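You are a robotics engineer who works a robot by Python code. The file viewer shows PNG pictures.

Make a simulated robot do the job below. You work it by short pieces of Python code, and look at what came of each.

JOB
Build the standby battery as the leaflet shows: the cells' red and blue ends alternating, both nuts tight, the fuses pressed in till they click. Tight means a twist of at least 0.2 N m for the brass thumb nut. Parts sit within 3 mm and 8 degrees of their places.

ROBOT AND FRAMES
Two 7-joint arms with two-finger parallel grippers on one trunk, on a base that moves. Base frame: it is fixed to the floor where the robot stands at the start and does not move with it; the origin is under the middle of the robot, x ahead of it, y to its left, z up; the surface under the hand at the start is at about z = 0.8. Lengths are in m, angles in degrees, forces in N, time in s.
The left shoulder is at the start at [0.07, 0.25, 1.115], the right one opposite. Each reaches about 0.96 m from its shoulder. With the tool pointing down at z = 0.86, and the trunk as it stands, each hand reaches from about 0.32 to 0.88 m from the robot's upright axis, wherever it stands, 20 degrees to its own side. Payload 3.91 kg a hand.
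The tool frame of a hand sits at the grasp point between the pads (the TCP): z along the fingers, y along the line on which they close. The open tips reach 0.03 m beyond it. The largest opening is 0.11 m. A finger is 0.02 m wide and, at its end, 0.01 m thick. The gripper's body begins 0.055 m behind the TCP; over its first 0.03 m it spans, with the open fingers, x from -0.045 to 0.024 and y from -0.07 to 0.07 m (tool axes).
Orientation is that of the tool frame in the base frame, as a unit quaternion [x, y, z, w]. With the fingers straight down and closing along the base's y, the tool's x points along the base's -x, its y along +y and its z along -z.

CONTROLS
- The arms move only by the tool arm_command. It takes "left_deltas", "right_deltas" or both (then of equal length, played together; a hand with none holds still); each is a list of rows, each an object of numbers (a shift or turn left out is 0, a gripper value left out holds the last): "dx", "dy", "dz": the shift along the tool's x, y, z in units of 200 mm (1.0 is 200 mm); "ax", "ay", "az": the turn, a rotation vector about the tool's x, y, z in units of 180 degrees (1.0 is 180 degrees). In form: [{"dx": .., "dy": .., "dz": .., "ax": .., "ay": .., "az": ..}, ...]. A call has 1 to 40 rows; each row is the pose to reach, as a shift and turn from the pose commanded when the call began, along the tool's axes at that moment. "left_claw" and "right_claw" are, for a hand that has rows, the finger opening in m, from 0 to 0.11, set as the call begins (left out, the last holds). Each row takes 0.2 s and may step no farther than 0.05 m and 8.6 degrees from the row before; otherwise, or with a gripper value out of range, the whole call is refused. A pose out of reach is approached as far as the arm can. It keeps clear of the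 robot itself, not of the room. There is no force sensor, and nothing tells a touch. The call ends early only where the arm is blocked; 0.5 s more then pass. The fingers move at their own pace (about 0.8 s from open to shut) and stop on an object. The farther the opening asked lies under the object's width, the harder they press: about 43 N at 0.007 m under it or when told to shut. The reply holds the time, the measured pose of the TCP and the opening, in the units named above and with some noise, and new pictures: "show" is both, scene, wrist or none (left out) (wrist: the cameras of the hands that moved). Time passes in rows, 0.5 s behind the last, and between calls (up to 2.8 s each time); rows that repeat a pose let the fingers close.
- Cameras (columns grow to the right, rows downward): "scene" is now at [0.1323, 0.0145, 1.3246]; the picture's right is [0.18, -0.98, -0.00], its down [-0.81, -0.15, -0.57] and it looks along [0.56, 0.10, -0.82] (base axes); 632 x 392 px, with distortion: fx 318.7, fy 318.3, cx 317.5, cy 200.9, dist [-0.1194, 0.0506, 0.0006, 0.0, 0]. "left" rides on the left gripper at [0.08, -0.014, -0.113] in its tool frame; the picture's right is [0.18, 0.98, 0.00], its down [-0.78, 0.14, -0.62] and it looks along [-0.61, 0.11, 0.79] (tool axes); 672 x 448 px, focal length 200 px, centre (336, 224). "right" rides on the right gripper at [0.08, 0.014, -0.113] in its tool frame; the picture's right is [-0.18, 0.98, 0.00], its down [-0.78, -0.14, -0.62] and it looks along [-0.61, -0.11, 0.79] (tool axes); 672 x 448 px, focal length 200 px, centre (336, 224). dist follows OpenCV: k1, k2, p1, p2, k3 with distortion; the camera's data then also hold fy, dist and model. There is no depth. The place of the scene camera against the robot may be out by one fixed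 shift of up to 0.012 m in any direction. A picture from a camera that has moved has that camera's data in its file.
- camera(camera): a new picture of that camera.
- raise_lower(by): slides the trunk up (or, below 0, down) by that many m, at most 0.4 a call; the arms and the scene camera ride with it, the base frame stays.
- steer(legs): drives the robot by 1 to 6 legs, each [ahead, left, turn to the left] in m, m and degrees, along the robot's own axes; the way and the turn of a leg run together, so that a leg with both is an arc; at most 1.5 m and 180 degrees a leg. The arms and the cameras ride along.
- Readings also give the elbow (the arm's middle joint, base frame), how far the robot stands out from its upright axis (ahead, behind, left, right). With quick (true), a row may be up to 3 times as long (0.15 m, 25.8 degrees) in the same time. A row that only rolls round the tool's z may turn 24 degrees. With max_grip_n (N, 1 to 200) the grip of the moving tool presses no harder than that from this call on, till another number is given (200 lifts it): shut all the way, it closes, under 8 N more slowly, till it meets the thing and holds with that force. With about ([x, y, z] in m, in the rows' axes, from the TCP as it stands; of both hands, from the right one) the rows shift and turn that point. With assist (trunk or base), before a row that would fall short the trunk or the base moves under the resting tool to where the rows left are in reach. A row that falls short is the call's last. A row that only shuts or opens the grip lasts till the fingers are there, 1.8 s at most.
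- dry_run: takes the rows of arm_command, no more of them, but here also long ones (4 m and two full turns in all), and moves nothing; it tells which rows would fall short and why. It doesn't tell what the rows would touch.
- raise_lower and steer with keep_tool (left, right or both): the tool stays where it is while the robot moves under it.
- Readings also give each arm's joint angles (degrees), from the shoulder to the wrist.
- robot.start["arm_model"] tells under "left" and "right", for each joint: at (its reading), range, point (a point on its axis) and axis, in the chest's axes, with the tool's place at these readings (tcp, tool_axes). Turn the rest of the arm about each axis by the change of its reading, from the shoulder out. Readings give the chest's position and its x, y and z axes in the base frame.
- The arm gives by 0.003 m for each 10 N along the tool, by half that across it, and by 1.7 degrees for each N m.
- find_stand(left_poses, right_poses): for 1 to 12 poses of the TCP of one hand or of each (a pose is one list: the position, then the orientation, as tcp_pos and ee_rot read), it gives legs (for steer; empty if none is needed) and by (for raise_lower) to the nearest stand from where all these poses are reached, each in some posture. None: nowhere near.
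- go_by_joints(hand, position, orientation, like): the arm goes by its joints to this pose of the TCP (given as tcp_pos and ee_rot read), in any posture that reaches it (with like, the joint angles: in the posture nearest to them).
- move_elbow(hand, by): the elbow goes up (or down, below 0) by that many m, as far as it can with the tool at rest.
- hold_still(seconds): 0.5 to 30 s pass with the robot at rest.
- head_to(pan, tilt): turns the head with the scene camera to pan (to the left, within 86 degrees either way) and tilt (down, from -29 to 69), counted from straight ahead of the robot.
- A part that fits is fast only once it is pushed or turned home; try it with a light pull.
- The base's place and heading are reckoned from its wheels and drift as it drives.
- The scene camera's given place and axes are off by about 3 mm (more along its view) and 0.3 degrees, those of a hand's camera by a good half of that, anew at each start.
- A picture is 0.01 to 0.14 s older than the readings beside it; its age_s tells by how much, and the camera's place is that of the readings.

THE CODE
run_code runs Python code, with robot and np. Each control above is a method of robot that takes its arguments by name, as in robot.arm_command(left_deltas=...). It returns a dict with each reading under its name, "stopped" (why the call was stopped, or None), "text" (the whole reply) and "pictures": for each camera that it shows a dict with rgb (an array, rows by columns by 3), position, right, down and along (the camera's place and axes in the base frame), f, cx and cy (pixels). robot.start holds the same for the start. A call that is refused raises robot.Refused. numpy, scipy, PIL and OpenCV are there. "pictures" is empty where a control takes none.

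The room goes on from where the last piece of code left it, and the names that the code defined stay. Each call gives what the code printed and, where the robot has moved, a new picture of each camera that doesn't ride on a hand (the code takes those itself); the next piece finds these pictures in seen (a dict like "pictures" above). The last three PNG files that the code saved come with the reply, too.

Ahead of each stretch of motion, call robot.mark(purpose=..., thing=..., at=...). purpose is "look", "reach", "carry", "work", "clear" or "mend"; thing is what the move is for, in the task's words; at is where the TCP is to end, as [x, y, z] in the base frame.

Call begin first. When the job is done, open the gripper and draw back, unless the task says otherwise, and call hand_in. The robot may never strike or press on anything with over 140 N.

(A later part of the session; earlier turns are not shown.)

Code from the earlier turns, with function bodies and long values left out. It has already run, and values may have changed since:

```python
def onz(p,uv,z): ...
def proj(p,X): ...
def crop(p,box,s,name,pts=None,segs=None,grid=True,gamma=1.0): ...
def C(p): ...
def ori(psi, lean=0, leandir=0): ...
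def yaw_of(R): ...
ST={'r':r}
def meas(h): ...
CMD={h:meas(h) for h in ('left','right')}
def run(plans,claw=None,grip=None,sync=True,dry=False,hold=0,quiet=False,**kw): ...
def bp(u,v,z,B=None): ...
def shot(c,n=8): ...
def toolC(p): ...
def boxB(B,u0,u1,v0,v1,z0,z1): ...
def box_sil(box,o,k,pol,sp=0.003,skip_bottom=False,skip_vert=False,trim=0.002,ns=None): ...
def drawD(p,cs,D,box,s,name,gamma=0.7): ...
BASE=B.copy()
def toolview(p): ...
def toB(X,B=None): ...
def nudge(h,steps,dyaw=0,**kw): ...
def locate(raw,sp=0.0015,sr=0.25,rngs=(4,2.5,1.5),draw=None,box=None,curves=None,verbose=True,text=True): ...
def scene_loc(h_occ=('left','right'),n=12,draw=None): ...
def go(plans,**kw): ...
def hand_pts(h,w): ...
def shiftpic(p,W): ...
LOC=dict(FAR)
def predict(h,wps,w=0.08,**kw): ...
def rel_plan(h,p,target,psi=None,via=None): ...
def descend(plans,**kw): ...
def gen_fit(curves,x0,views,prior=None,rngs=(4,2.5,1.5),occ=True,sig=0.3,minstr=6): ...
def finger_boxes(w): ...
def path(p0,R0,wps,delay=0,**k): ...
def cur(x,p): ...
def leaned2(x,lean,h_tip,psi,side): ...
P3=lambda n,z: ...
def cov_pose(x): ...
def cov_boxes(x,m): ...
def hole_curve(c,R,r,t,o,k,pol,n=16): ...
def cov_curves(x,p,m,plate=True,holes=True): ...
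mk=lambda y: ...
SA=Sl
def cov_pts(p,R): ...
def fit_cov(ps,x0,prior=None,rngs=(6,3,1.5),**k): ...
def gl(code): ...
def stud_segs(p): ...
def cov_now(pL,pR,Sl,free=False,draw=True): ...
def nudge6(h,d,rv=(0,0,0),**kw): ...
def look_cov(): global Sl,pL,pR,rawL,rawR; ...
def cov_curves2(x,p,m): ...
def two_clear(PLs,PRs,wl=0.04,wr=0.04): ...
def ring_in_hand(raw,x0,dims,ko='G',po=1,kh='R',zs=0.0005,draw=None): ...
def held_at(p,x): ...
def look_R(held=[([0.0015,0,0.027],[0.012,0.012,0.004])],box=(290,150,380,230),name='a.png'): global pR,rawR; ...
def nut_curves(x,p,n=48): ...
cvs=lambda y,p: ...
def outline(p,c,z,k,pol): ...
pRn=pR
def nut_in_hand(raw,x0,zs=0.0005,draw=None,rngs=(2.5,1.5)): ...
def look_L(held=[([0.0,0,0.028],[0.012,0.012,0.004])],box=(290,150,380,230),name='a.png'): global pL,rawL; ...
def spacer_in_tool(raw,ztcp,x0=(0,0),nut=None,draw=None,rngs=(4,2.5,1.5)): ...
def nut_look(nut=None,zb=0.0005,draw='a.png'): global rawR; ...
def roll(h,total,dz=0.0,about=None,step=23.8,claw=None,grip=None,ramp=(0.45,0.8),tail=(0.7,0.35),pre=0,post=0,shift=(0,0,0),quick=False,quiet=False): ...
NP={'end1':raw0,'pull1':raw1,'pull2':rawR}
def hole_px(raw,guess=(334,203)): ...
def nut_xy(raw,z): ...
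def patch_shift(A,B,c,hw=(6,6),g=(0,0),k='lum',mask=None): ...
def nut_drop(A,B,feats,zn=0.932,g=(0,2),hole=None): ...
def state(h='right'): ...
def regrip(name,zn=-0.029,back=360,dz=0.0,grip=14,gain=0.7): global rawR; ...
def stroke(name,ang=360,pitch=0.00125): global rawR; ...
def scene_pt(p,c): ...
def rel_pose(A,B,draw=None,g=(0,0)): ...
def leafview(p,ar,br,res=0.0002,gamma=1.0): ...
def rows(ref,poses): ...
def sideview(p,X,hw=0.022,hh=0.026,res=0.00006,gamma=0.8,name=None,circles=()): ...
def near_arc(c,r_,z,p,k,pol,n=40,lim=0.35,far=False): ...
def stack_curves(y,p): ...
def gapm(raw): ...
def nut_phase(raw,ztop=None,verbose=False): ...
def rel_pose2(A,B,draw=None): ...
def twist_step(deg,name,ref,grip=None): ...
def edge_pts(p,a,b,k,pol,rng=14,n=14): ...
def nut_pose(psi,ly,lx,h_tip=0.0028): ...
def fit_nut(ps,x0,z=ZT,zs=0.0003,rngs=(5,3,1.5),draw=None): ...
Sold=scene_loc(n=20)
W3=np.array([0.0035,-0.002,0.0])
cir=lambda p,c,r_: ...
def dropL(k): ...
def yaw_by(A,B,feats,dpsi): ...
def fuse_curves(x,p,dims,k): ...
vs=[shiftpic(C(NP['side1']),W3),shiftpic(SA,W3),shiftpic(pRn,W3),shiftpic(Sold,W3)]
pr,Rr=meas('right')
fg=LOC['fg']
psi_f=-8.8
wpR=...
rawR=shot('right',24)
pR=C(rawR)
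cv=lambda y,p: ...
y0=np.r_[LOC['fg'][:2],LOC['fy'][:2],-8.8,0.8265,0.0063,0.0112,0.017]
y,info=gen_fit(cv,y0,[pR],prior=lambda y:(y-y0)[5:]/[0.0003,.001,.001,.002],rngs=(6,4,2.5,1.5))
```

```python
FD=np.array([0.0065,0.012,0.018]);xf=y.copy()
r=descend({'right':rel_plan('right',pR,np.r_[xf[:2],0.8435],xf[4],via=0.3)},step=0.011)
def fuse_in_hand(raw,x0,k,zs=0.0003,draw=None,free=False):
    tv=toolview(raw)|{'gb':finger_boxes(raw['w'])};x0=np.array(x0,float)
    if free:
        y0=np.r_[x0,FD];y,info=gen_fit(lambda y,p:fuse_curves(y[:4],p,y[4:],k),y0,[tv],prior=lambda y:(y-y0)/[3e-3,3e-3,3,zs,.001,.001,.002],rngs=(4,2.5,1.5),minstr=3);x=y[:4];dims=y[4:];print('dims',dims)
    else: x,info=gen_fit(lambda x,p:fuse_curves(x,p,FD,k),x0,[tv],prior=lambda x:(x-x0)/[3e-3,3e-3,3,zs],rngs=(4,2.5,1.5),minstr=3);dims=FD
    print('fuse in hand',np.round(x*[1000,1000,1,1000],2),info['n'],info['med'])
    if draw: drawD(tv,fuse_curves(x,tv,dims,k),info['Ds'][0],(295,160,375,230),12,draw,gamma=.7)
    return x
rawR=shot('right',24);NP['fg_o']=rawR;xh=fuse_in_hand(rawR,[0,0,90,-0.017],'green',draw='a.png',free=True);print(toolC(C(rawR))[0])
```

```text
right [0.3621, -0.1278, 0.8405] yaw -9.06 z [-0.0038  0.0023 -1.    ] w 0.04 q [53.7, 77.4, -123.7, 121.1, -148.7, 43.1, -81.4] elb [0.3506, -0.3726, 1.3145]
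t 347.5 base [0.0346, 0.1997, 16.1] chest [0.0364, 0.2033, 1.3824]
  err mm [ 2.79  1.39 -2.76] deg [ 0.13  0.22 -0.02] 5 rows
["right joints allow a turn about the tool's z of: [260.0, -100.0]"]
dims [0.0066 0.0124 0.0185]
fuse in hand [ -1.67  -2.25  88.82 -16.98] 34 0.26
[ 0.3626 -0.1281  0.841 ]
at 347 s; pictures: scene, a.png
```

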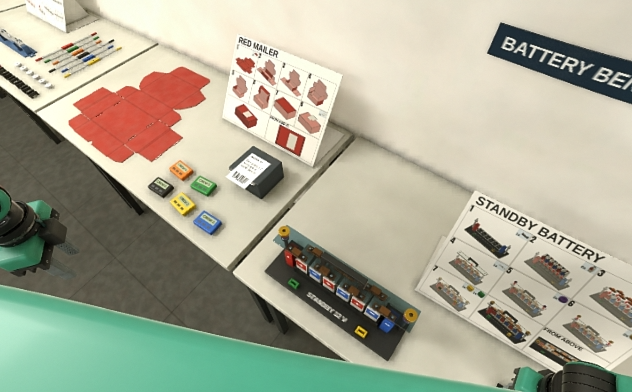

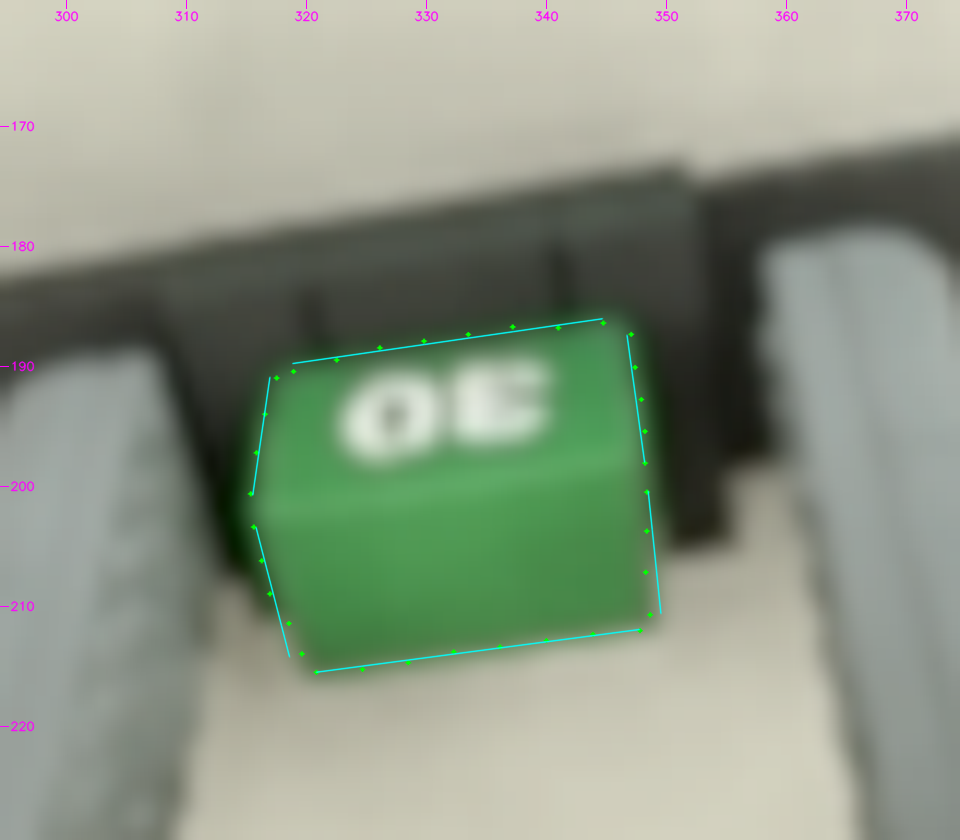

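```python
xh=fuse_in_hand(rawR,[0,0,90,-0.0145],'green')
pc,Rc_=CMD['right']
r=run({'right':[(pc+Rc_.apply([0.5*xh[1],xh[0],-0.002]),Rc_)]},claw={'right':0.015},sync=False,hold=2)
rawR=shot('right',24);NP['fg_g']=rawR;zt=toolC(C(rawR))[0][2];HF=fuse_in_hand(rawR,[0,0,90,0.8265-zt],'green',draw='a.png');print(zt,ST['r']['right_width'])
pr,Rr=meas('right');sg=bp(-0.060,0.10,0.8835)
wpR=[(pr+[0,0,0.03],Rr),(pr+[-0.012,0.02,0.065],None),(bp(-0.085,-0.15,0.915),None),(bp(-0.08,0.07,0.915),ori(BASE[2])),(sg+[-0.003,0,0.012],ori(BASE[2])),(sg,ori(BASE[2]))]
def hand_vs_batt(p,R,w):
    X=np.array([toB(x) for x in p+R.apply(hand_pts('right',w))]);out=[]
    for lo,hi in (((-.028,-.184,.905),(.028,.184,.910)),((-.03,-.155,.81),(.03,.155,.903)),((-.008,-.056,.905),(.008,.056,.948)),((-.014,.154,.81),(.014,.182,.931)),((-.014,-.182,.81),(.014,-.154,.931))):
        out.append(np.linalg.norm(np.maximum(0,np.maximum(np.array(lo)-X,X-np.array(hi))),axis=1).min())
    return np.round(np.array(out)*1000)
for p_,R_ in path(pr,Rr,wpR,step=0.04): print(np.round(toB(p_),3),hand_vs_batt(p_,R_,0.024))
print('seated',hand_vs_batt(bp(-0.06,0.1,0.858),ori(BASE[2]),0.024))
run({'right':wpR},dry=True,step=0.04);
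```

```text
fuse in hand [ -1.34  -0.52  89.14 -14.36] 34 0.32
right [0.3618, -0.1294, 0.8409] yaw -9.06 z [-0.006   0.0005 -1.    ] w 0.0358 q [53.7, 77.6, -123.6, 121.1, -148.7, 43.1, -81.4] elb [0.3502, -0.3724, 1.3152]
t 348.1 base [0.0346, 0.1997, 16.1] chest [0.037, 0.2032, 1.3823]
  err mm [ 2.44  1.15 -4.36] deg [ 0.03  0.34 -0.02] 3 rows
["right joints allow a turn about the tool's z of: [260.0, -100.0]"]
fuse in hand [ -0.32  -0.64  89.69 -14.87] 34 0.27
0.8419478042461077 0.0358
[ 0.012 -0.453  0.862] [213. 242. 341. 551. 215.]
[ 0.002 -0.44   0.895] [204. 234. 328. 538. 203.]
[-0.011 -0.408  0.907] [175. 205. 296. 507. 172.]
[-0.021 -0.371  0.908] [141. 171. 260. 470. 137.]
[-0.032 -0.335  0.909] [109. 138. 223. 434. 102.]
[-0.042 -0.298  0.91 ] [ 80. 107. 187. 398.  69.]
[-0.053 -0.262  0.911] [ 53.  81. 152. 362.  45.]
[-0.063 -0.226  0.913] [ 29.  50. 119. 326.  43.]
[-0.074 -0.189  0.914] [ 36.  35.  90. 292.  45.]
[-0.082 -0.152  0.915] [ 44.  42.  67. 257.  49.]
[-0.084 -0.114  0.915] [ 46.  44.  57. 221.  56.]
[-0.083 -0.076  0.915] [ 45.  43.  41. 184.  63.]
[-0.082 -0.038  0.915] [ 44.  42.  40. 149.  84.]
[-0.082 -0.     0.915] [ 44.  42.  39. 114. 114.]
[-0.081  0.038  0.915] [ 43.  41.  39.  84. 147.]
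[-0.076  0.075  0.911] [ 38.  36.  32.  57. 180.]
[-0.064  0.098  0.896] [ 26.  24.  28.  33. 198.]
[-0.06   0.1    0.884] [ 22.  20.  28.  23. 199.]
seated [  8.  12.  28.  22. 199.]
18 rows: every row is in reach
at 348 s; pictures: scene, a.png
```

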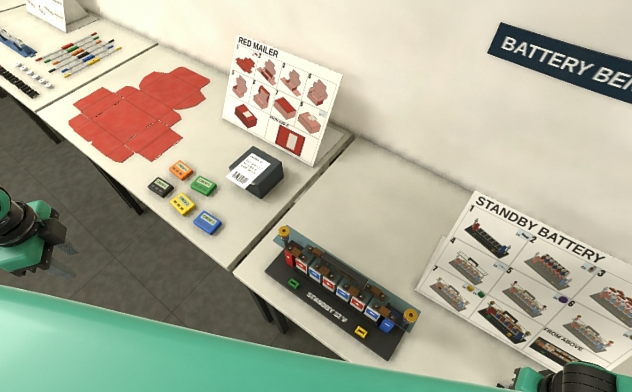

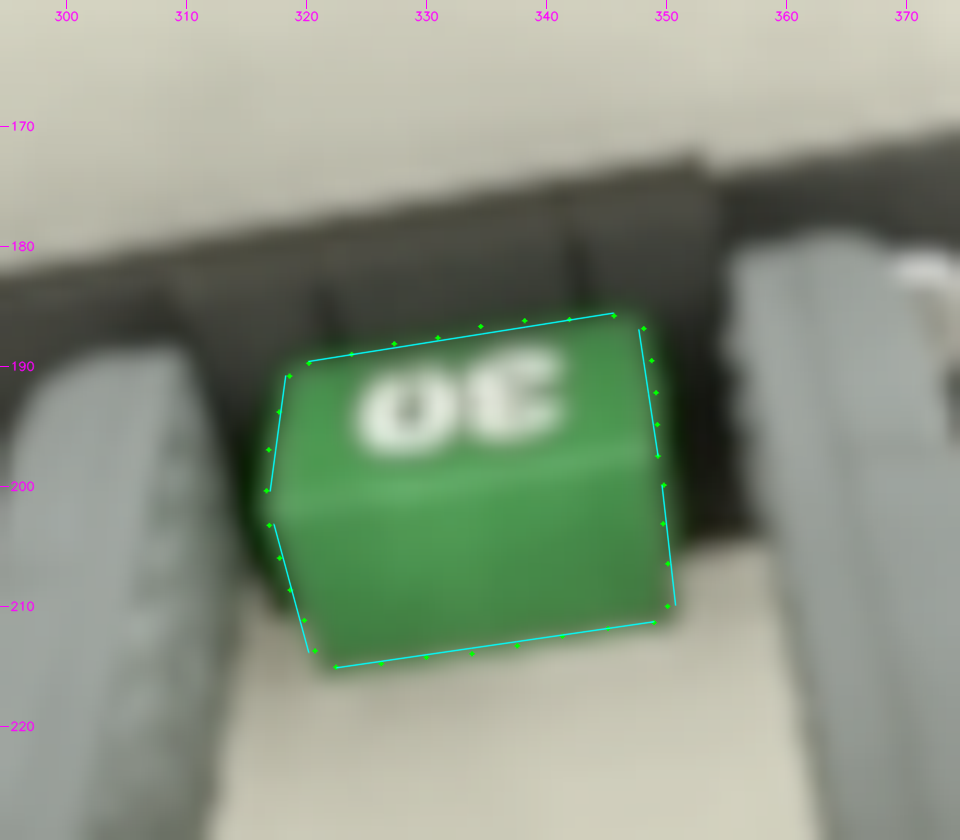

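```python
robot.mark(purpose='mend',thing='green fuse',at=[float(v) for v in meas('right')[0]+[0,0,0.005]])
pc,Rc_=CMD['right']
r=run({'right':[(pc+[0,0,0.003],Rc_)]},claw={'right':0.040},sync=False,delay=2)
rawR=shot('right',16);zt=toolC(C(rawR))[0][2];xh=fuse_in_hand(rawR,[0,0,90,0.8285-zt],'green');print(zt)
if zt>0.8455:
    r=run({'right':[]},claw={'right':0.015},sync=False)
    rawR=shot('right',24);NP['fg_g']=rawR;zt=toolC(C(rawR))[0][2];HF=fuse_in_hand(rawR,[0,0,90,0.8285-zt],'green',draw='a.png');print(zt,ST['r']['right_width'])
```

```text
right [0.3622, -0.1305, 0.8465] yaw -8.83 z [-0.0017  0.0041 -1.    ] w 0.0398 q [54.0, 78.4, -123.5, 121.8, -148.7, 43.3, -82.1] elb [0.3469, -0.3742, 1.3175]
t 349.5 base [0.0346, 0.1996, 16.1] chest [0.0364, 0.2032, 1.3824]
  err mm [ 2.84  0.05 -1.76] deg [0.24 0.1  0.21] 3 rows
["right joints allow a turn about the tool's z of: [260.0, -100.0]"]
fuse in hand [  0.85   0.76  89.22 -18.48] 34 0.21
0.8469961852537305
right [0.3616, -0.1298, 0.8465] yaw -8.83 z [-0.0018  0.0021 -1.    ] w 0.0226 q [54.0, 78.5, -123.5, 122.0, -148.6, 43.4, -82.2] elb [0.3488, -0.3725, 1.3164]
t 350.1 base [0.0346, 0.1997, 16.1] chest [0.0365, 0.2033, 1.3824]
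  err mm [ 2.24  0.75 -1.76] deg [0.12 0.11 0.21] 1 rows
["right joints allow a turn about the tool's z of: [260.0, -100.0]"]
fuse in hand [ -0.     0.3   90.19 -19.  ] 15 0.23
0.8473651531346219 0.0226
at 350 s; pictures: scene, a.png
```

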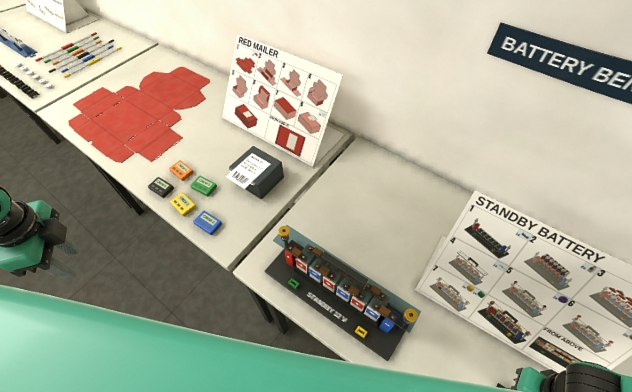

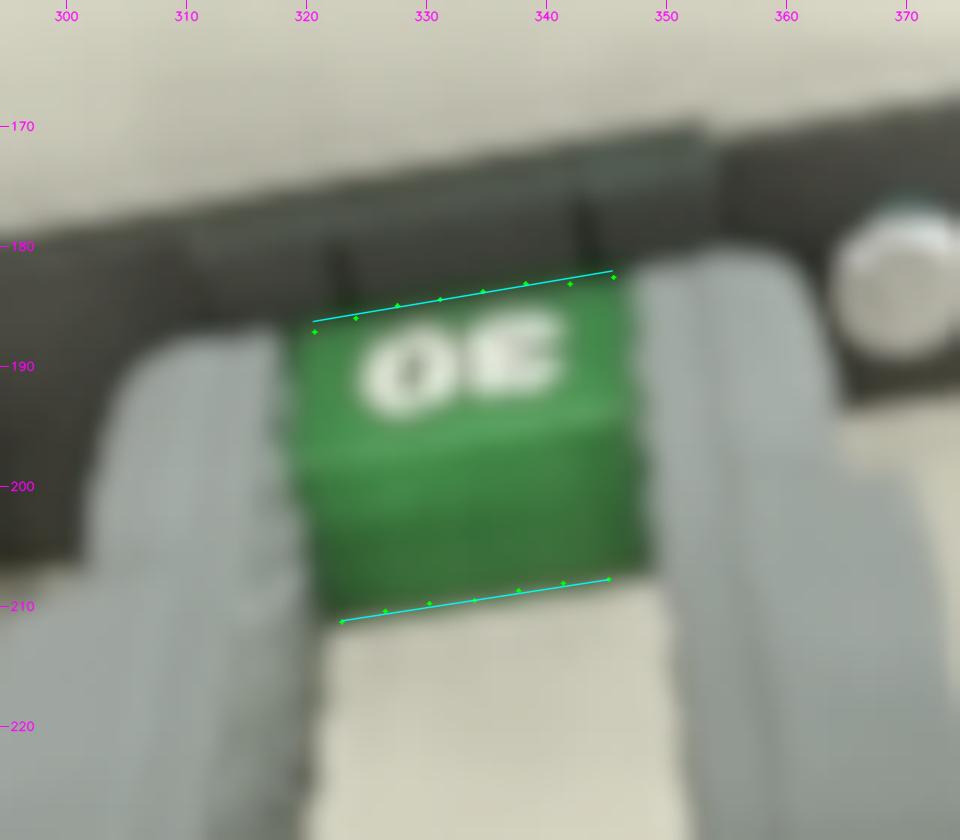

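```python
pr,Rr=meas('right');sg=bp(-0.060,0.10,0.882)
wpR=[(pr+[0,0,0.045],Rr),(pr+[-0.012,0.04,0.07],None),(bp(-0.085,-0.15,0.917),None),(bp(-0.08,0.07,0.915),ori(BASE[2])),(sg+[-0.003,0,0.012],ori(BASE[2])),(sg,ori(BASE[2]))]
print([np.round(p_-pr,3) for p_,R_ in path(pr,Rr,wpR,step=0.036,blend=0.015)[:3]])
robot.mark(purpose='carry',thing='green fuse',at=[float(v) for v in bp(-0.06,0.10,0.86)])
r=go({'right':wpR},step=0.036,blend=0.015)
rawR=shot('right',24);NP['fg_s1']=rawR;HF2=fuse_in_hand(rawR,HF,'green',draw=None)
FH=[([0,0,0.028],[0.008,0.013,0.011])];rawR['held']=FH;pR=locate(rawR,text=True,draw='b.png',box=(130,60,470,250))
crop(pR,(290,140,380,230),10,'a.png',gamma=0.7);print(toB(toolC(pR)[0]),yaw_of(toolC(pR)[1])-BASE[2])
Sl=scene_loc(n=24);c=proj(Sl,bp(-.06,.1,.835)).round();crop(Sl,(c[0]-40,c[1]-40,c[0]+40,c[1]+30),12,'c.png',gamma=0.8)
```

```text
[array([0.   , 0.   , 0.019]), array([-0.003,  0.009,  0.05 ]), array([-0.011,  0.037,  0.067])]
right [0.3831, 0.4292, 0.8825] yaw -9.29 z [-0.0017  0.0041 -1.    ] w 0.0229 q [54.9, 1.9, -99.3, 88.5, -125.5, 80.0, -62.0] elb [0.4813, 0.075, 1.1444]
t 354.5 base [0.0346, 0.1996, 16.1] chest [0.0376, 0.2051, 1.3801]
  err mm [0.24 0.85 0.5 ] deg [0.24 0.09 0.32] 20 rows
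["right joints allow a turn about the tool's z of: [260.0, -120.0]"]
fuse in hand [  0.15  -0.55  88.28 -18.89] 11 0.17
locate [-0.1  0.  -1. ] [-0.2  -0.04 -0.04] 82 med 0.35 text [(0.1, -0.4), (-0.0, -0.4), (0.1, -0.3), (0.1, -0.3)]
[-0.0577  0.1012  0.8837] 0.016700843604905202
locate [ 0.9  0.4 -3.5] [-0.08 -0.03  0.18] 78 med 0.19 text [(-0.0, -0.1), (0.0, -0.1), (0.2, 0.1)]
at 355 s; pictures: scene, b.png, a.png, c.png
```

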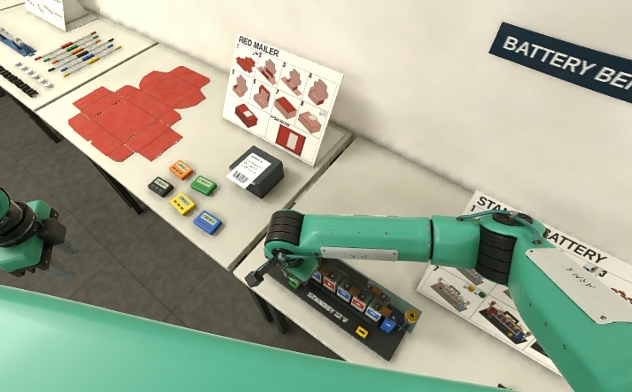

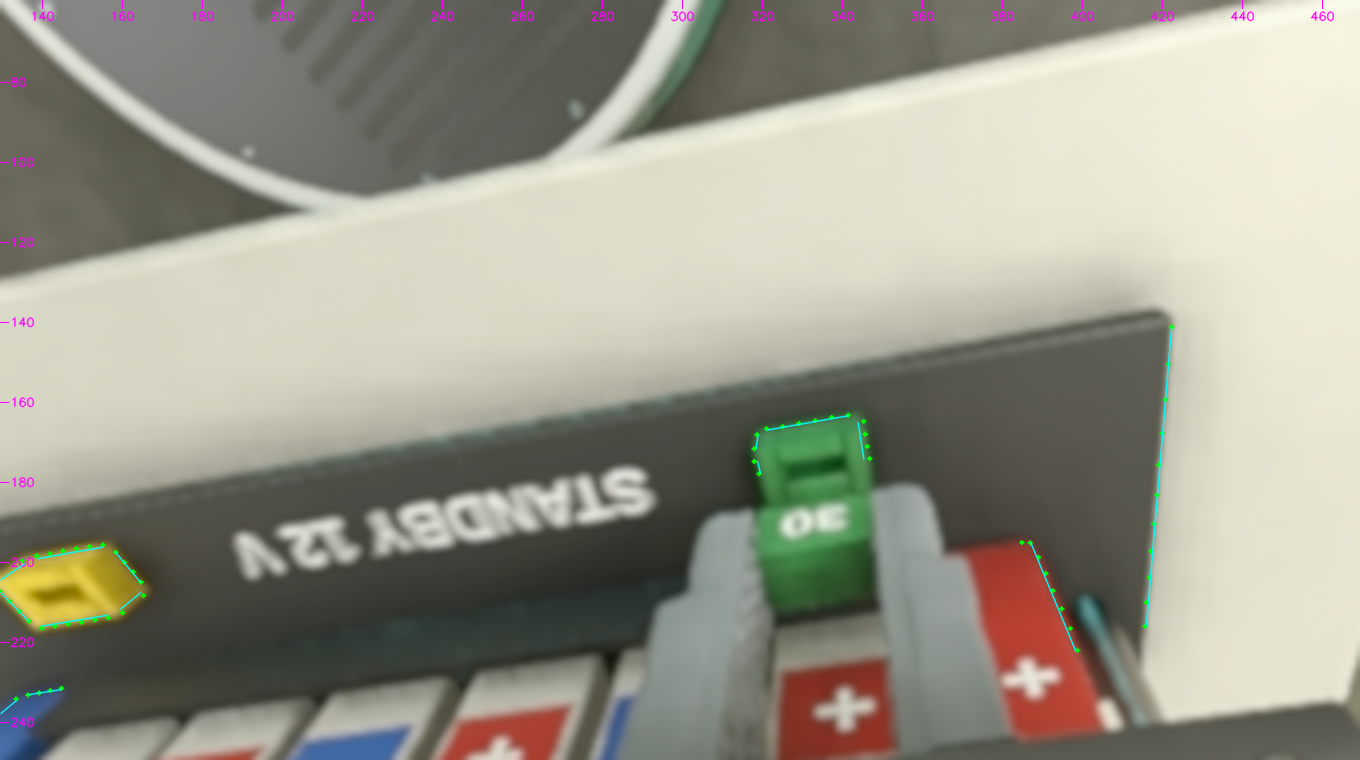

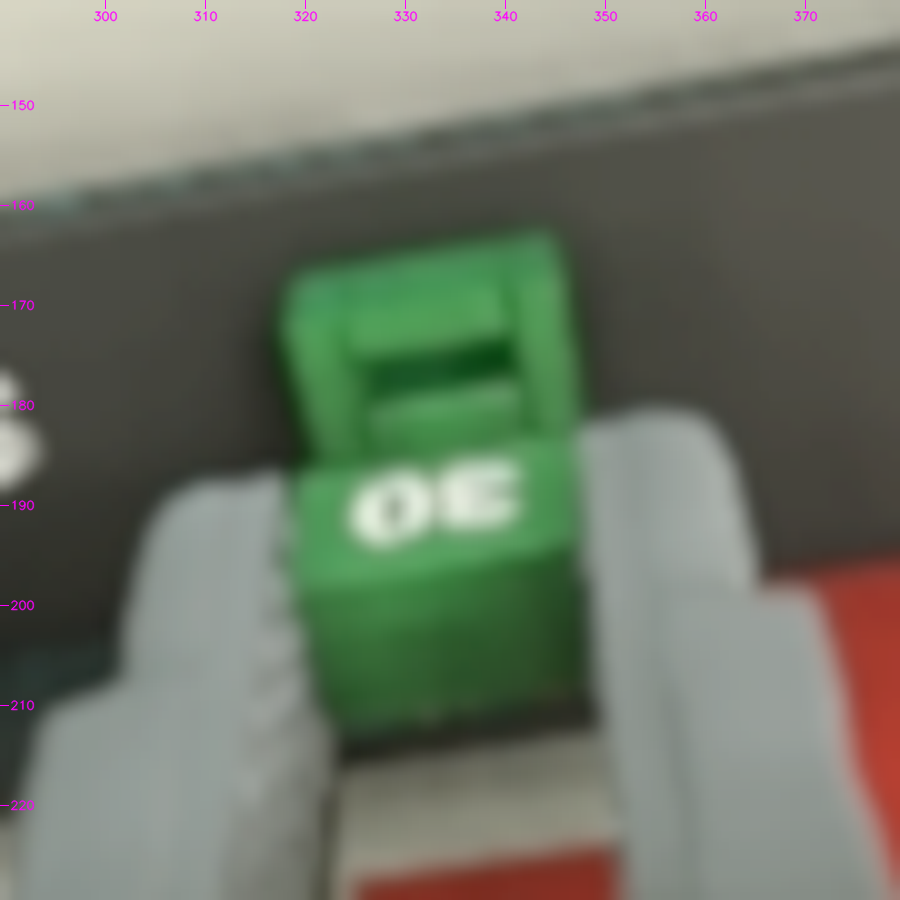

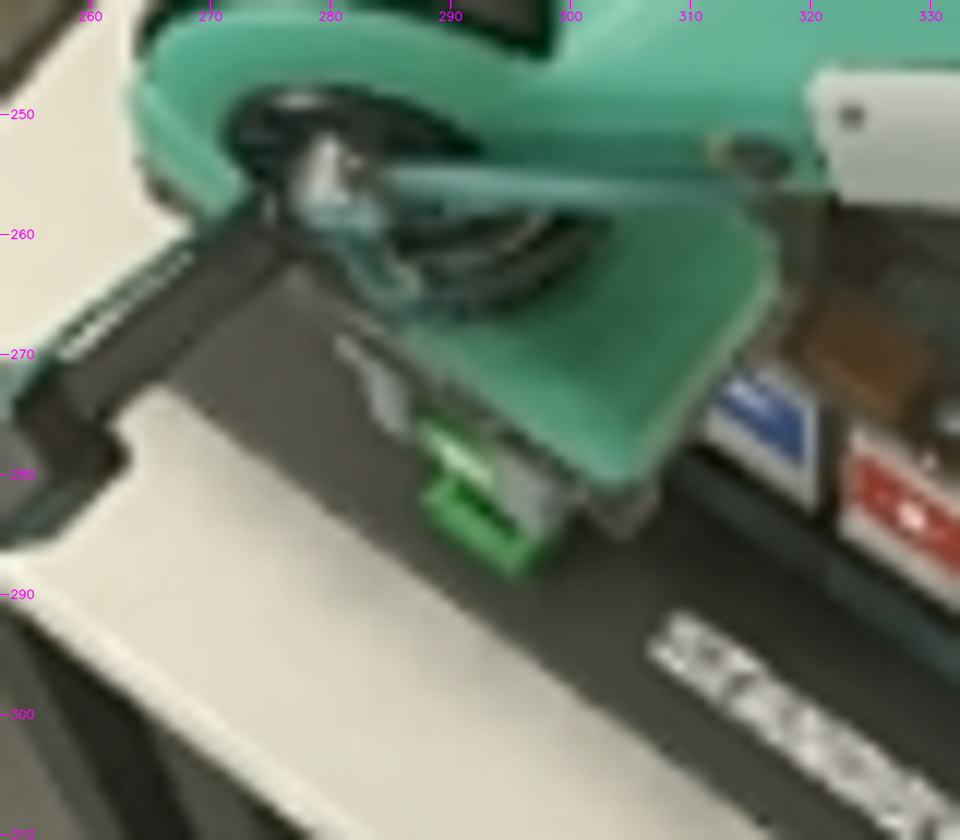

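```python
import inspect
print(state())
```

```text
p [0.3831 0.4292 0.8825] err [0.2 0.8 0.5] rot [0.24 0.09 0.32] w 0.0229 q7 -62.0
at 355 s; pictures: none, as the robot has not moved
```

```python
raw=shot('right',12); raw['held']=FH
p=locate(raw,text=False,draw='a.png',box=(230,60,470,260))
t,R=toolC(p);print(toB(t),yaw_of(R), R.as_matrix()[:,2])
crop(p,(270,130,400,235),9,'b.png',gamma=0.7)
x=fuse_in_hand(raw,HF,'green',draw='c.png')
print(HF,FD)
```

```text
locate [-0.5 -0.9 -0.4] [-0.07 -0.14 -0.  ] 82 med 0.31 text []
[-0.0577  0.1008  0.8842] -9.548646064244764 [ 0.0029  0.0031 -1.    ]
fuse in hand [  0.25  -0.52  90.66 -18.91] 11 0.32
[-0.      0.0003 90.1897 -0.019 ] [0.0065 0.012  0.018 ]
at 355 s; pictures: a.png, b.png, c.png
```

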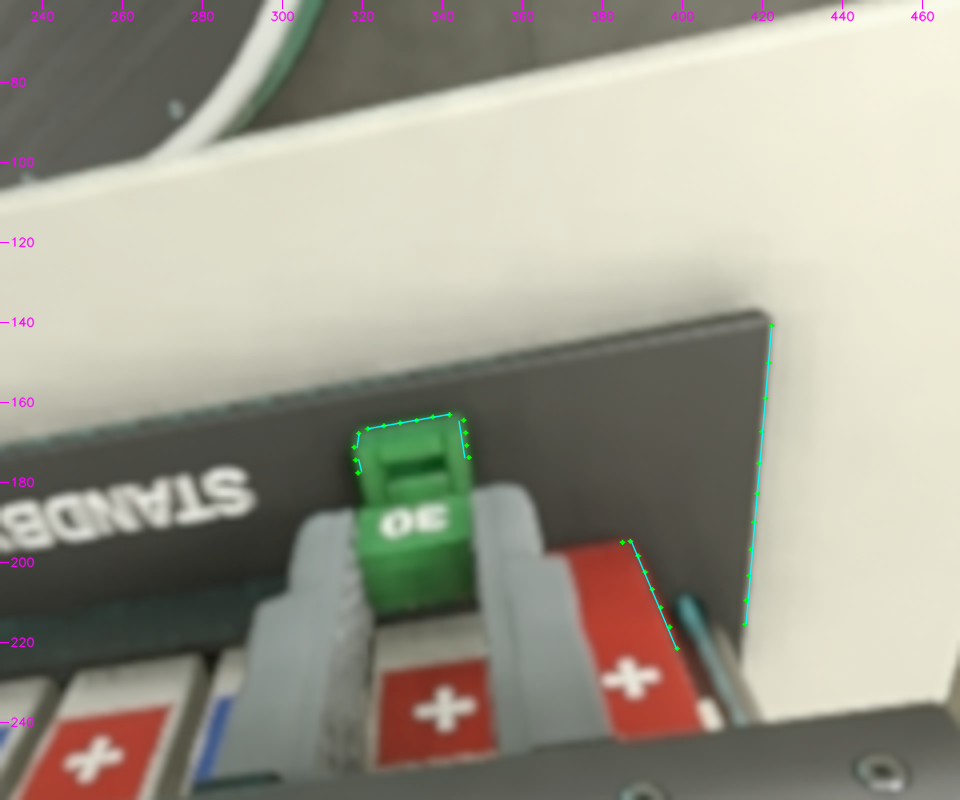

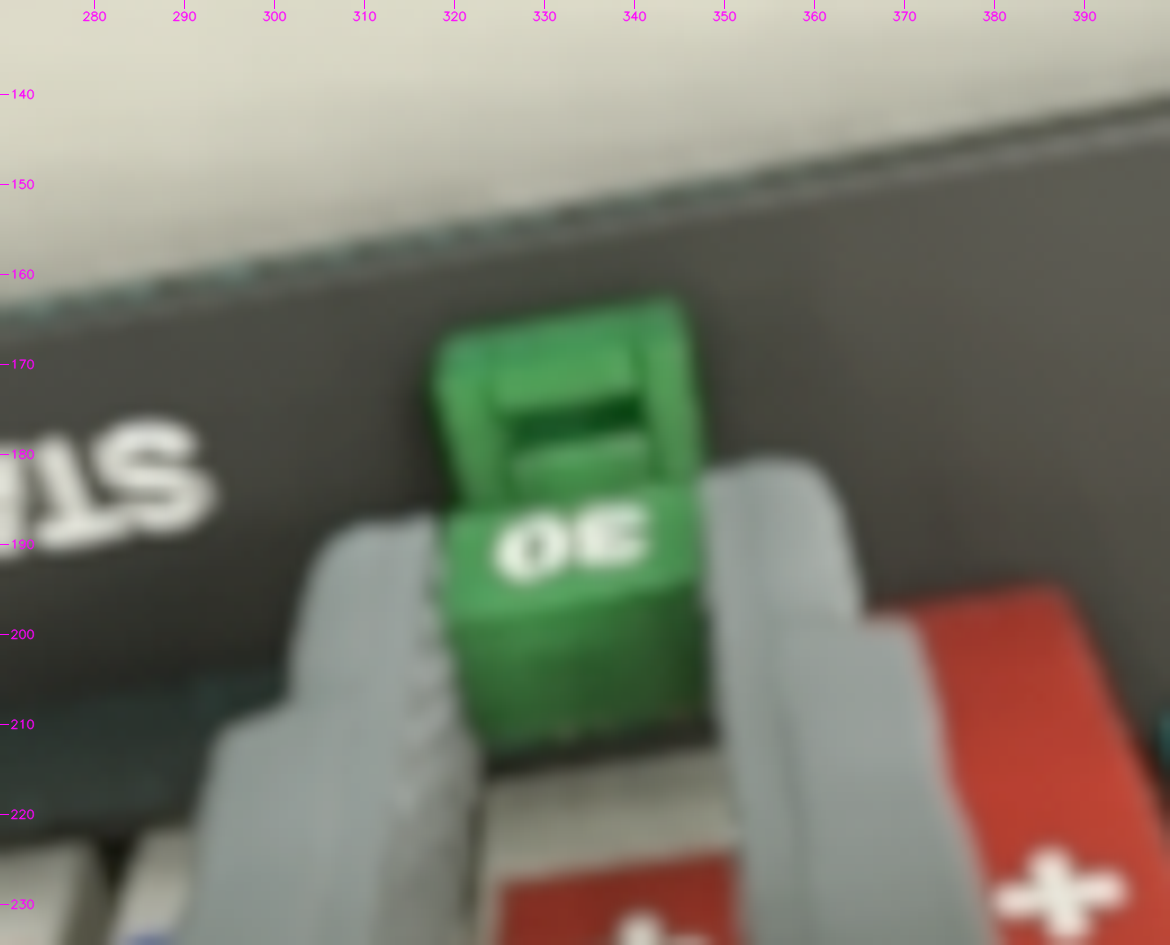

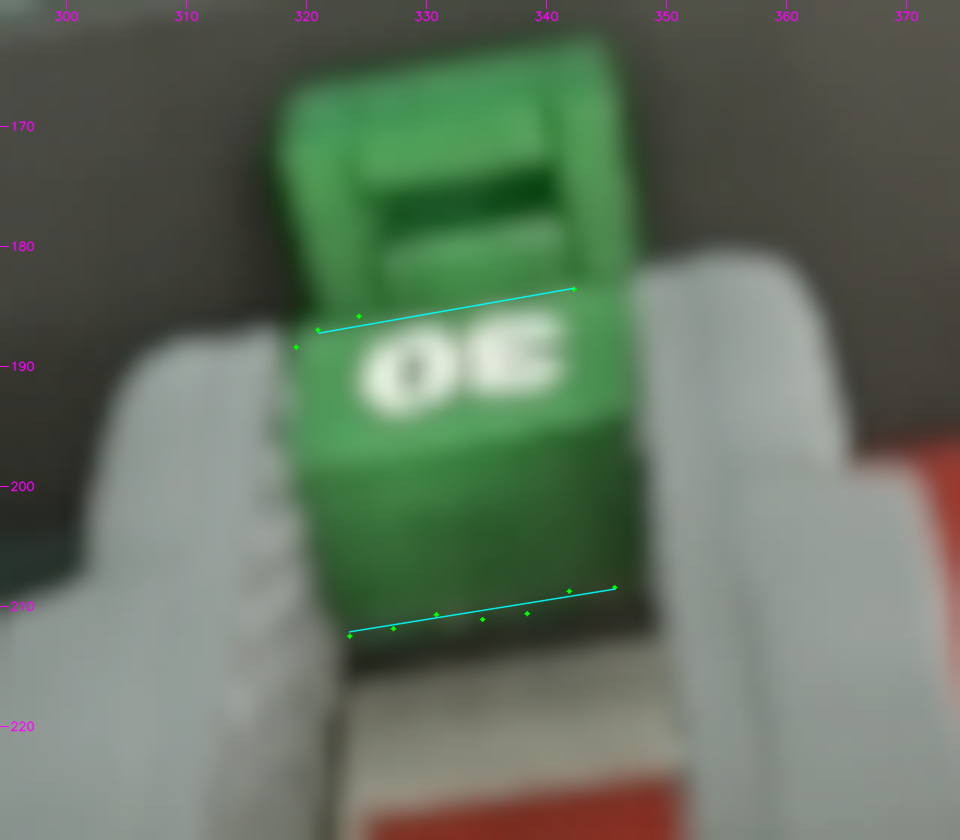

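```python
for uv in [(332,164.7),(332,169.8),(333,174.2),(333.5,178.8),(334,183)]:
    print(uv,[np.round(toB(onz(p,uv,z))[:2]*1000,1) for z in (0.824,0.822,0.8116)])
for uv in [(326,177.6),(341.3,175.2),(324.3,171),(340,168.3),(318,171),(346,166)]:
    print(uv,[np.round(toB(onz(p,uv,z))[:2]*1000,1) for z in (0.824,0.822,0.8116)])
tv=toolview(raw)
for uv in [(334,184.9),(334,196.9),(335,211.0)]:
    print(uv,[np.round(onz(tv,uv,z)[:2]*1000,1) for z in (-0.017,-0.019,-0.021,-0.035,-0.037,-0.039)])
```

```text
(332, 164.7) [array([-72. , 101.3]), array([-71.2, 101.1]), array([-67.2, 100.3])]
(332, 169.8) [array([-67.3, 100.4]), array([-66.4, 100.2]), array([-62.1,  99.3])]
(333, 174.2) [array([-62.9, 100.5]), array([-62. , 100.3]), array([-57.5,  99.5])]
(333.5, 178.8) [array([-58.3, 100.1]), array([-57.4, 100. ]), array([-52.6,  99. ])]
(334, 183) [array([-54. ,  99.8]), array([-53. ,  99.6]), array([-47.9,  98.7])]
(326, 177.6) [array([-60.8,  93.5]), array([-59.9,  93.2]), array([-55.2,  91.9])]
(341.3, 175.2) [array([-60.6, 107.9]), array([-59.7, 107.8]), array([-55. , 107.4])]
(324.3, 171) [array([-67.4,  93.3]), array([-66.6,  93. ]), array([-62.3,  91.7])]
(340, 168.3) [array([-67.4, 107.8]), array([-66.5, 107.7]), array([-62.2, 107.3])]
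(318, 171) [array([-68.4,  87.6]), array([-67.6,  87.3]), array([-63.4,  85.6])]
(346, 166) [array([-68.5, 113.5]), array([-67.7, 113.4]), array([-63.5, 113.3])]
(334, 184.9) [array([ 2.6, 16. ]), array([ 2.4, 15. ]), array([ 2.2, 14. ]), array([0.9, 7. ]), array([0.7, 6. ]), array([0.5, 5. ])]
(334, 196.9) [array([0.8, 6.3]), array([0.6, 5.1]), array([0.4, 4. ]), array([-1.2, -4. ]), array([-1.4, -5.2]), array([-1.6, -6.3])]
(335, 211.0) [array([-0.7, -6.4]), array([-1. , -7.7]), array([-1.2, -9.1]), array([ -2.9, -18.5]), array([ -3.2, -19.8]), array([ -3.4, -21.2])]
at 355 s; pictures: none, as the robot has not moved
```

```python
robot.mark(purpose='carry',thing='green fuse',at=[float(v) for v in bp(-0.060,0.1003,0.861)])
r=nudge('right',[(-0.0023,-0.0005,-0.006),(-0.0023,-0.0005,-0.0115)],step=0.006)
raw=shot('right',12); raw['held']=FH
p=locate(raw,text=False)
t,R=toolC(p);print(toB(t),yaw_of(R))
crop(p,(270,130,400,235),9,'b.png',gamma=0.7)
x=fuse_in_hand(raw,HF,'green')
```

```text
right [0.3826, 0.4285, 0.8703] yaw -9.29 z [-0.0017  0.0041 -1.    ] w 0.0229 q [54.0, 1.7, -100.1, 87.3, -126.3, 78.9, -62.2] elb [0.482, 0.0783, 1.1399]
t 355.6 base [0.0346, 0.1997, 16.1] chest [0.0375, 0.2054, 1.38]
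  err mm [ 2.09  0.25 -0.2 ] deg [0.24 0.09 0.32] 4 rows
["right joints allow a turn about the tool's z of: [260.0, -120.0]"]
locate [-0.3 -1.8 -0.8] [-0.   -0.18 -0.1 ] 75 med 0.31 text []
[-0.0604  0.0993  0.8716] -9.535232784963991
fuse in hand [  0.21  -0.68  90.53 -18.91] 10 0.24
at 356 s; pictures: scene, b.png
```

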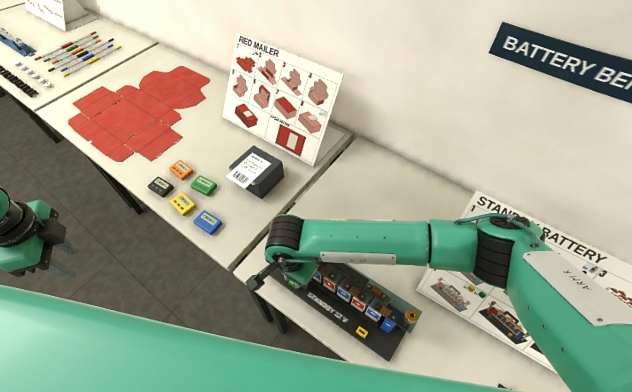

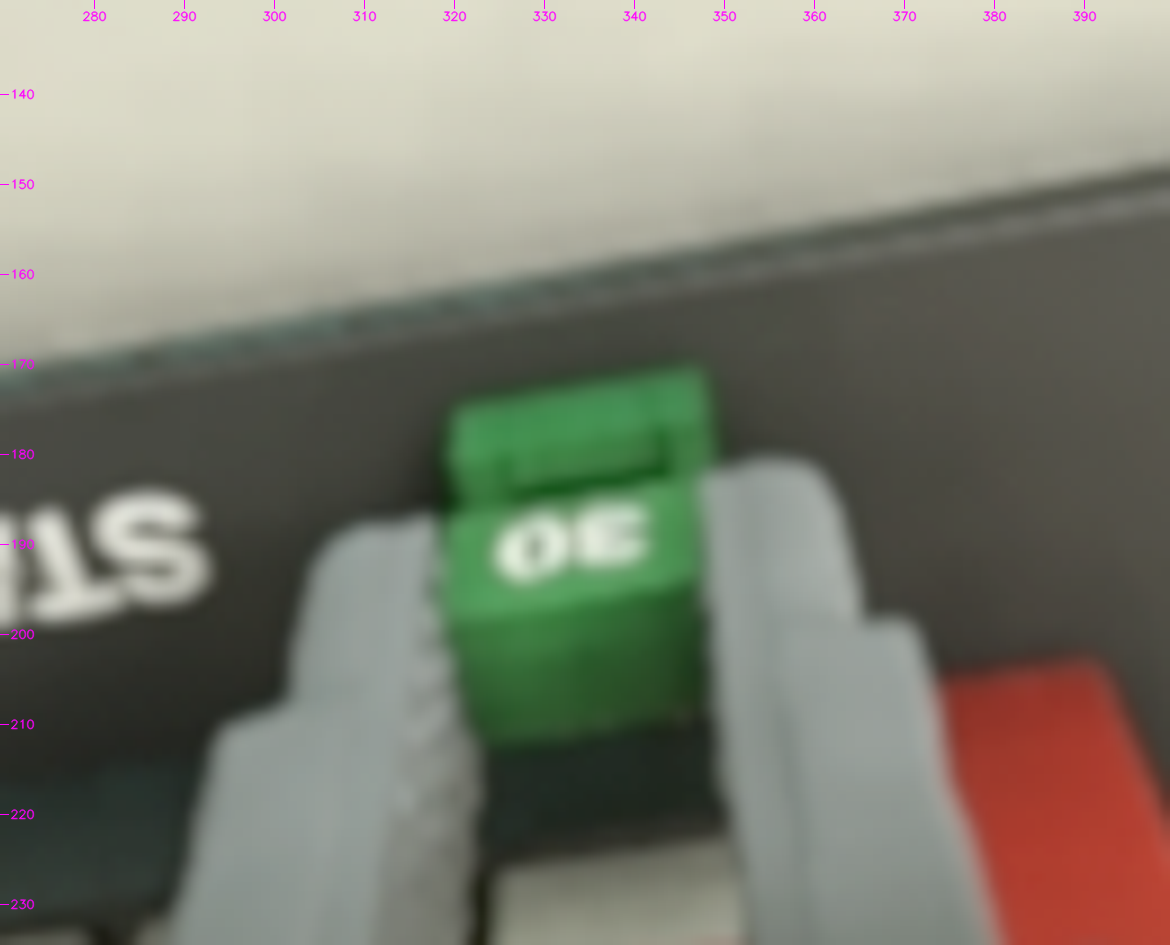

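```python
tv=toolview(raw)
zt=0.824-0.8716
for uv in [(325.8,181),(343.3,178),(319.5,178.5),(348.3,173.5),(334,172.3),(334.5,178.3),(335,182.3)]:
    print(uv,[np.round(onz(tv,uv,z)[:2]*1000,1) for z in (zt,zt-0.002,zt-0.0124)], np.round(toB(onz(p,uv,0.824))[:2]*1000,1))
for uv,z in [((319.6,198.5),-0.019),((347.6,194),-0.019),((322.7,212),-0.019),((349,208),-0.019),((318.8,187.5),-0.037),((346.7,183),-0.037)]:
    print(uv,np.round(onz(tv,uv,z)[:2]*1000,1))
print(t,R.as_matrix())
```

```text
(325.8, 181) [array([-6.7,  5.7]), array([-7. ,  4.8]), array([-8.4, -0.1])] [-66.   92.8]
(343.3, 178) [array([8.8, 5.8]), array([8.7, 4.8]), array([ 8.3, -0. ])] [-66.1 108.3]
(319.5, 178.5) [array([-11.6,   9. ]), array([-11.9,   8.1]), array([-13.6,   3.4])] [-69.3  87.9]
(348.3, 173.5) [array([13.6,  9.1]), array([13.6,  8.2]), array([13.5,  3.5])] [-69.4 113.1]
(334, 172.3) [array([ 1.8, 12.3]), array([ 1.7, 11.5]), array([0.8, 7. ])] [-72.6 101.3]
(334.5, 178.3) [array([1.3, 6.9]), array([1.1, 5.9]), array([0.2, 1.1])] [-67.2 100.8]
(335, 182.3) [array([1. , 3.1]), array([0.8, 2.1]), array([-0.1, -3. ])] [-63.3 100.5]
(319.6, 198.5) [-10.5   5.7]
(347.6, 194) [11.1  5.8]
(322.7, 212) [-10.9  -6.9]
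(349, 208) [10.4 -6.9]
(318.8, 187.5) [-12.2   5.9]
(346.7, 183) [11.3  5.8]
[0.3824 0.4278 0.8716] [[-0.9862  0.1657  0.0024]
 [ 0.1657  0.9862  0.0032]
 [-0.0018  0.0036 -1.    ]]
at 356 s; pictures: none, as the robot has not moved
```

```python
robot.mark(purpose='work',thing='green fuse',at=[float(v) for v in bp(-0.060,0.1003,0.860)])
e0=meas('right')[0]-CMD['right'][0]
r=nudge('right',[(-0.0003,0.0009,-0.001),(-0.0003,0.0009,-0.007)],step=0.003)
def chk(k='green',name='b.png'):
    raw=shot('right',10); raw['held']=FH
    p=locate(raw,text=False)
    t,R=toolC(p);print('reg',toB(t),yaw_of(R),'cmd z',CMD['right'][0][2],'err',np.round((meas('right')[0]-CMD['right'][0]-e0)*1000,1))
    crop(p,(270,130,400,235),9,name,gamma=0.7)
    return raw,p
raw,p=chk()
```

```text
right [0.3823, 0.4298, 0.8657] yaw -9.40 z [ 0.0025  0.0058 -1.    ] w 0.0229 q [53.7, 1.3, -100.4, 86.5, -126.7, 78.4, -62.3] elb [0.4772, 0.0792, 1.1408]
t 356.6 base [0.0346, 0.1996, 16.1] chest [0.0377, 0.2051, 1.3801]
  err mm [1.93 0.62 2.2 ] deg [ 0.33 -0.14  0.2 ] 4 rows
["right joints allow a turn about the tool's z of: [260.0, -120.0]"]
locate [ 0.  -1.4 -0.5] [-0.08 -0.15 -0.04] 72 med 0.3 text []
reg [-0.0602  0.0999  0.866 ] -9.527491481356858 cmd z 0.8635 err [-0.2  0.4  2.4]
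at 357 s; pictures: scene, b.png
```

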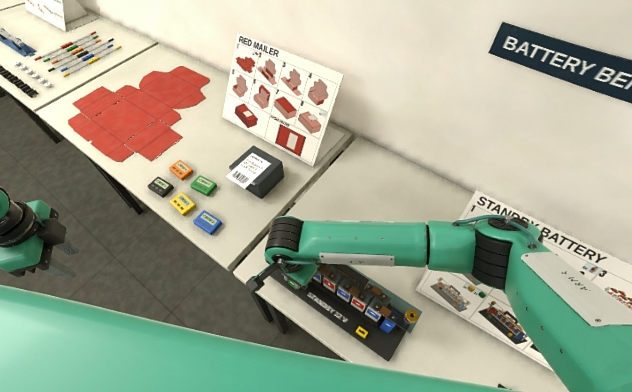

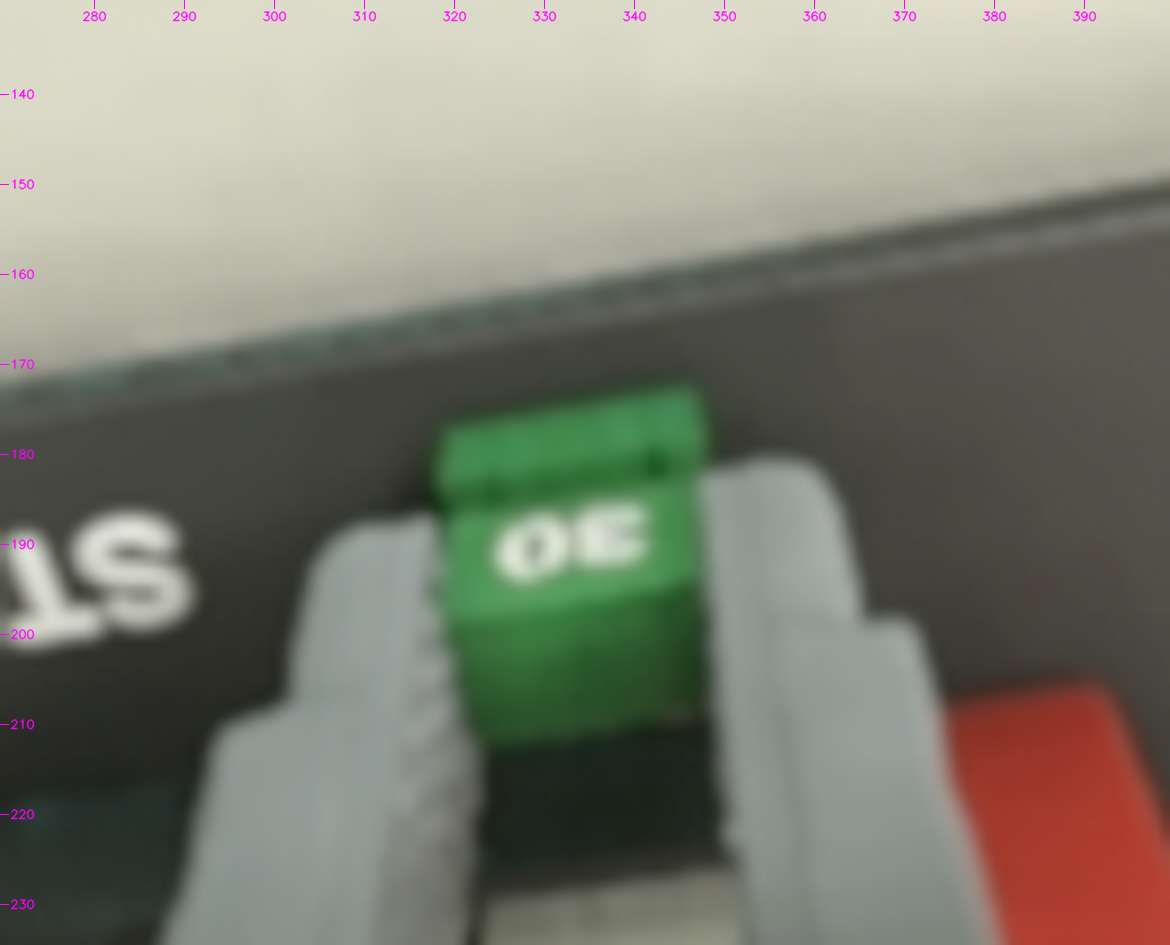

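```python
r=nudge('right',[(0,0,-0.007)],step=0.002)
raw,p=chk()
x=fuse_in_hand(raw,HF,'green',zs=0.003)
```

```text
right [0.3818, 0.4301, 0.8618] yaw -9.40 z [ 0.0025  0.0058 -1.    ] w 0.0229 q [53.5, 1.1, -100.6, 85.9, -126.9, 78.1, -62.4] elb [0.4778, 0.0756, 1.1397]
t 357.6 base [0.0346, 0.1996, 16.1] chest [0.0366, 0.2045, 1.38]
  err mm [1.43 0.92 5.3 ] deg [ 0.33 -0.14  0.2 ] 5 rows
["right joints allow a turn about the tool's z of: [260.0, -120.0]"]
locate [-0.7 -0.6 -0. ] [-0.16 -0.19 -0.16] 70 med 0.28 text []
reg [-0.06    0.1004  0.8628] -9.599799206355689 cmd z 0.8565 err [-0.7  0.7  5.5]
fuse in hand [ -0.02  -1.    90.49 -19.66] 12 0.37
at 358 s; pictures: scene, b.png
```

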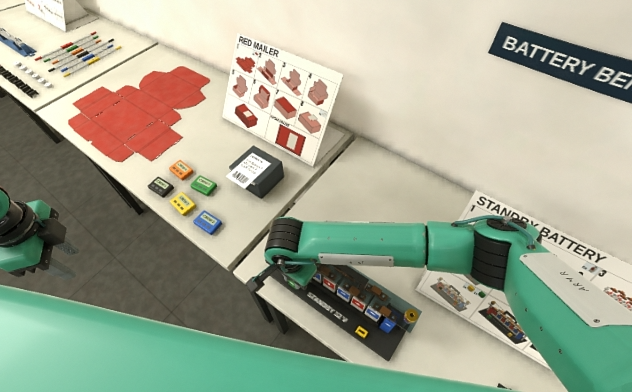

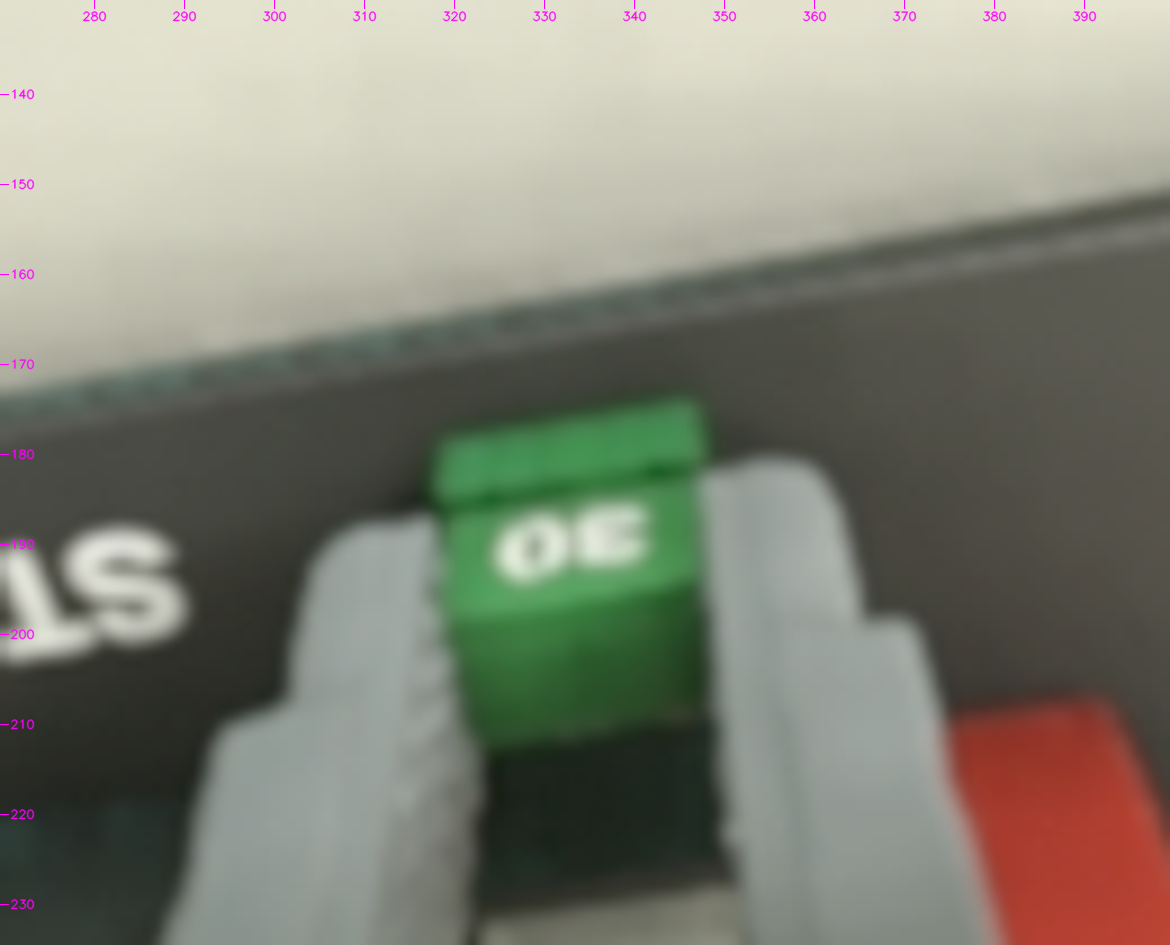

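```python
pA=raw
r=nudge('right',[(0,0,-0.006)],step=0.002)
raw,p=chk()
x=fuse_in_hand(raw,HF,'green',zs=0.003)
```

```text
right [0.3805, 0.4305, 0.8582] yaw -9.40 z [ 0.004  -0.0003 -1.    ] w 0.0229 q [53.3, 0.9, -100.8, 85.1, -126.8, 77.8, -62.8] elb [0.4725, 0.0798, 1.1399]
t 358.8 base [0.0346, 0.1996, 16.1] chest [0.0362, 0.2041, 1.38]
  err mm [0.13 1.32 7.7 ] deg [-0.02 -0.23  0.2 ] 5 rows
["right joints allow a turn about the tool's z of: [260.0, -120.0]"]
locate [-0.4 -1.1 -1.2] [-0.01 -0.15 -0.01] 62 med 0.25 text []
reg [-0.0604  0.1004  0.859 ] -9.499505854946314 cmd z 0.8505 err [-2.   1.1  7.9]
fuse in hand [  0.02  -0.36  92.21 -18.56] 7 0.42
at 359 s; pictures: scene, b.png
```

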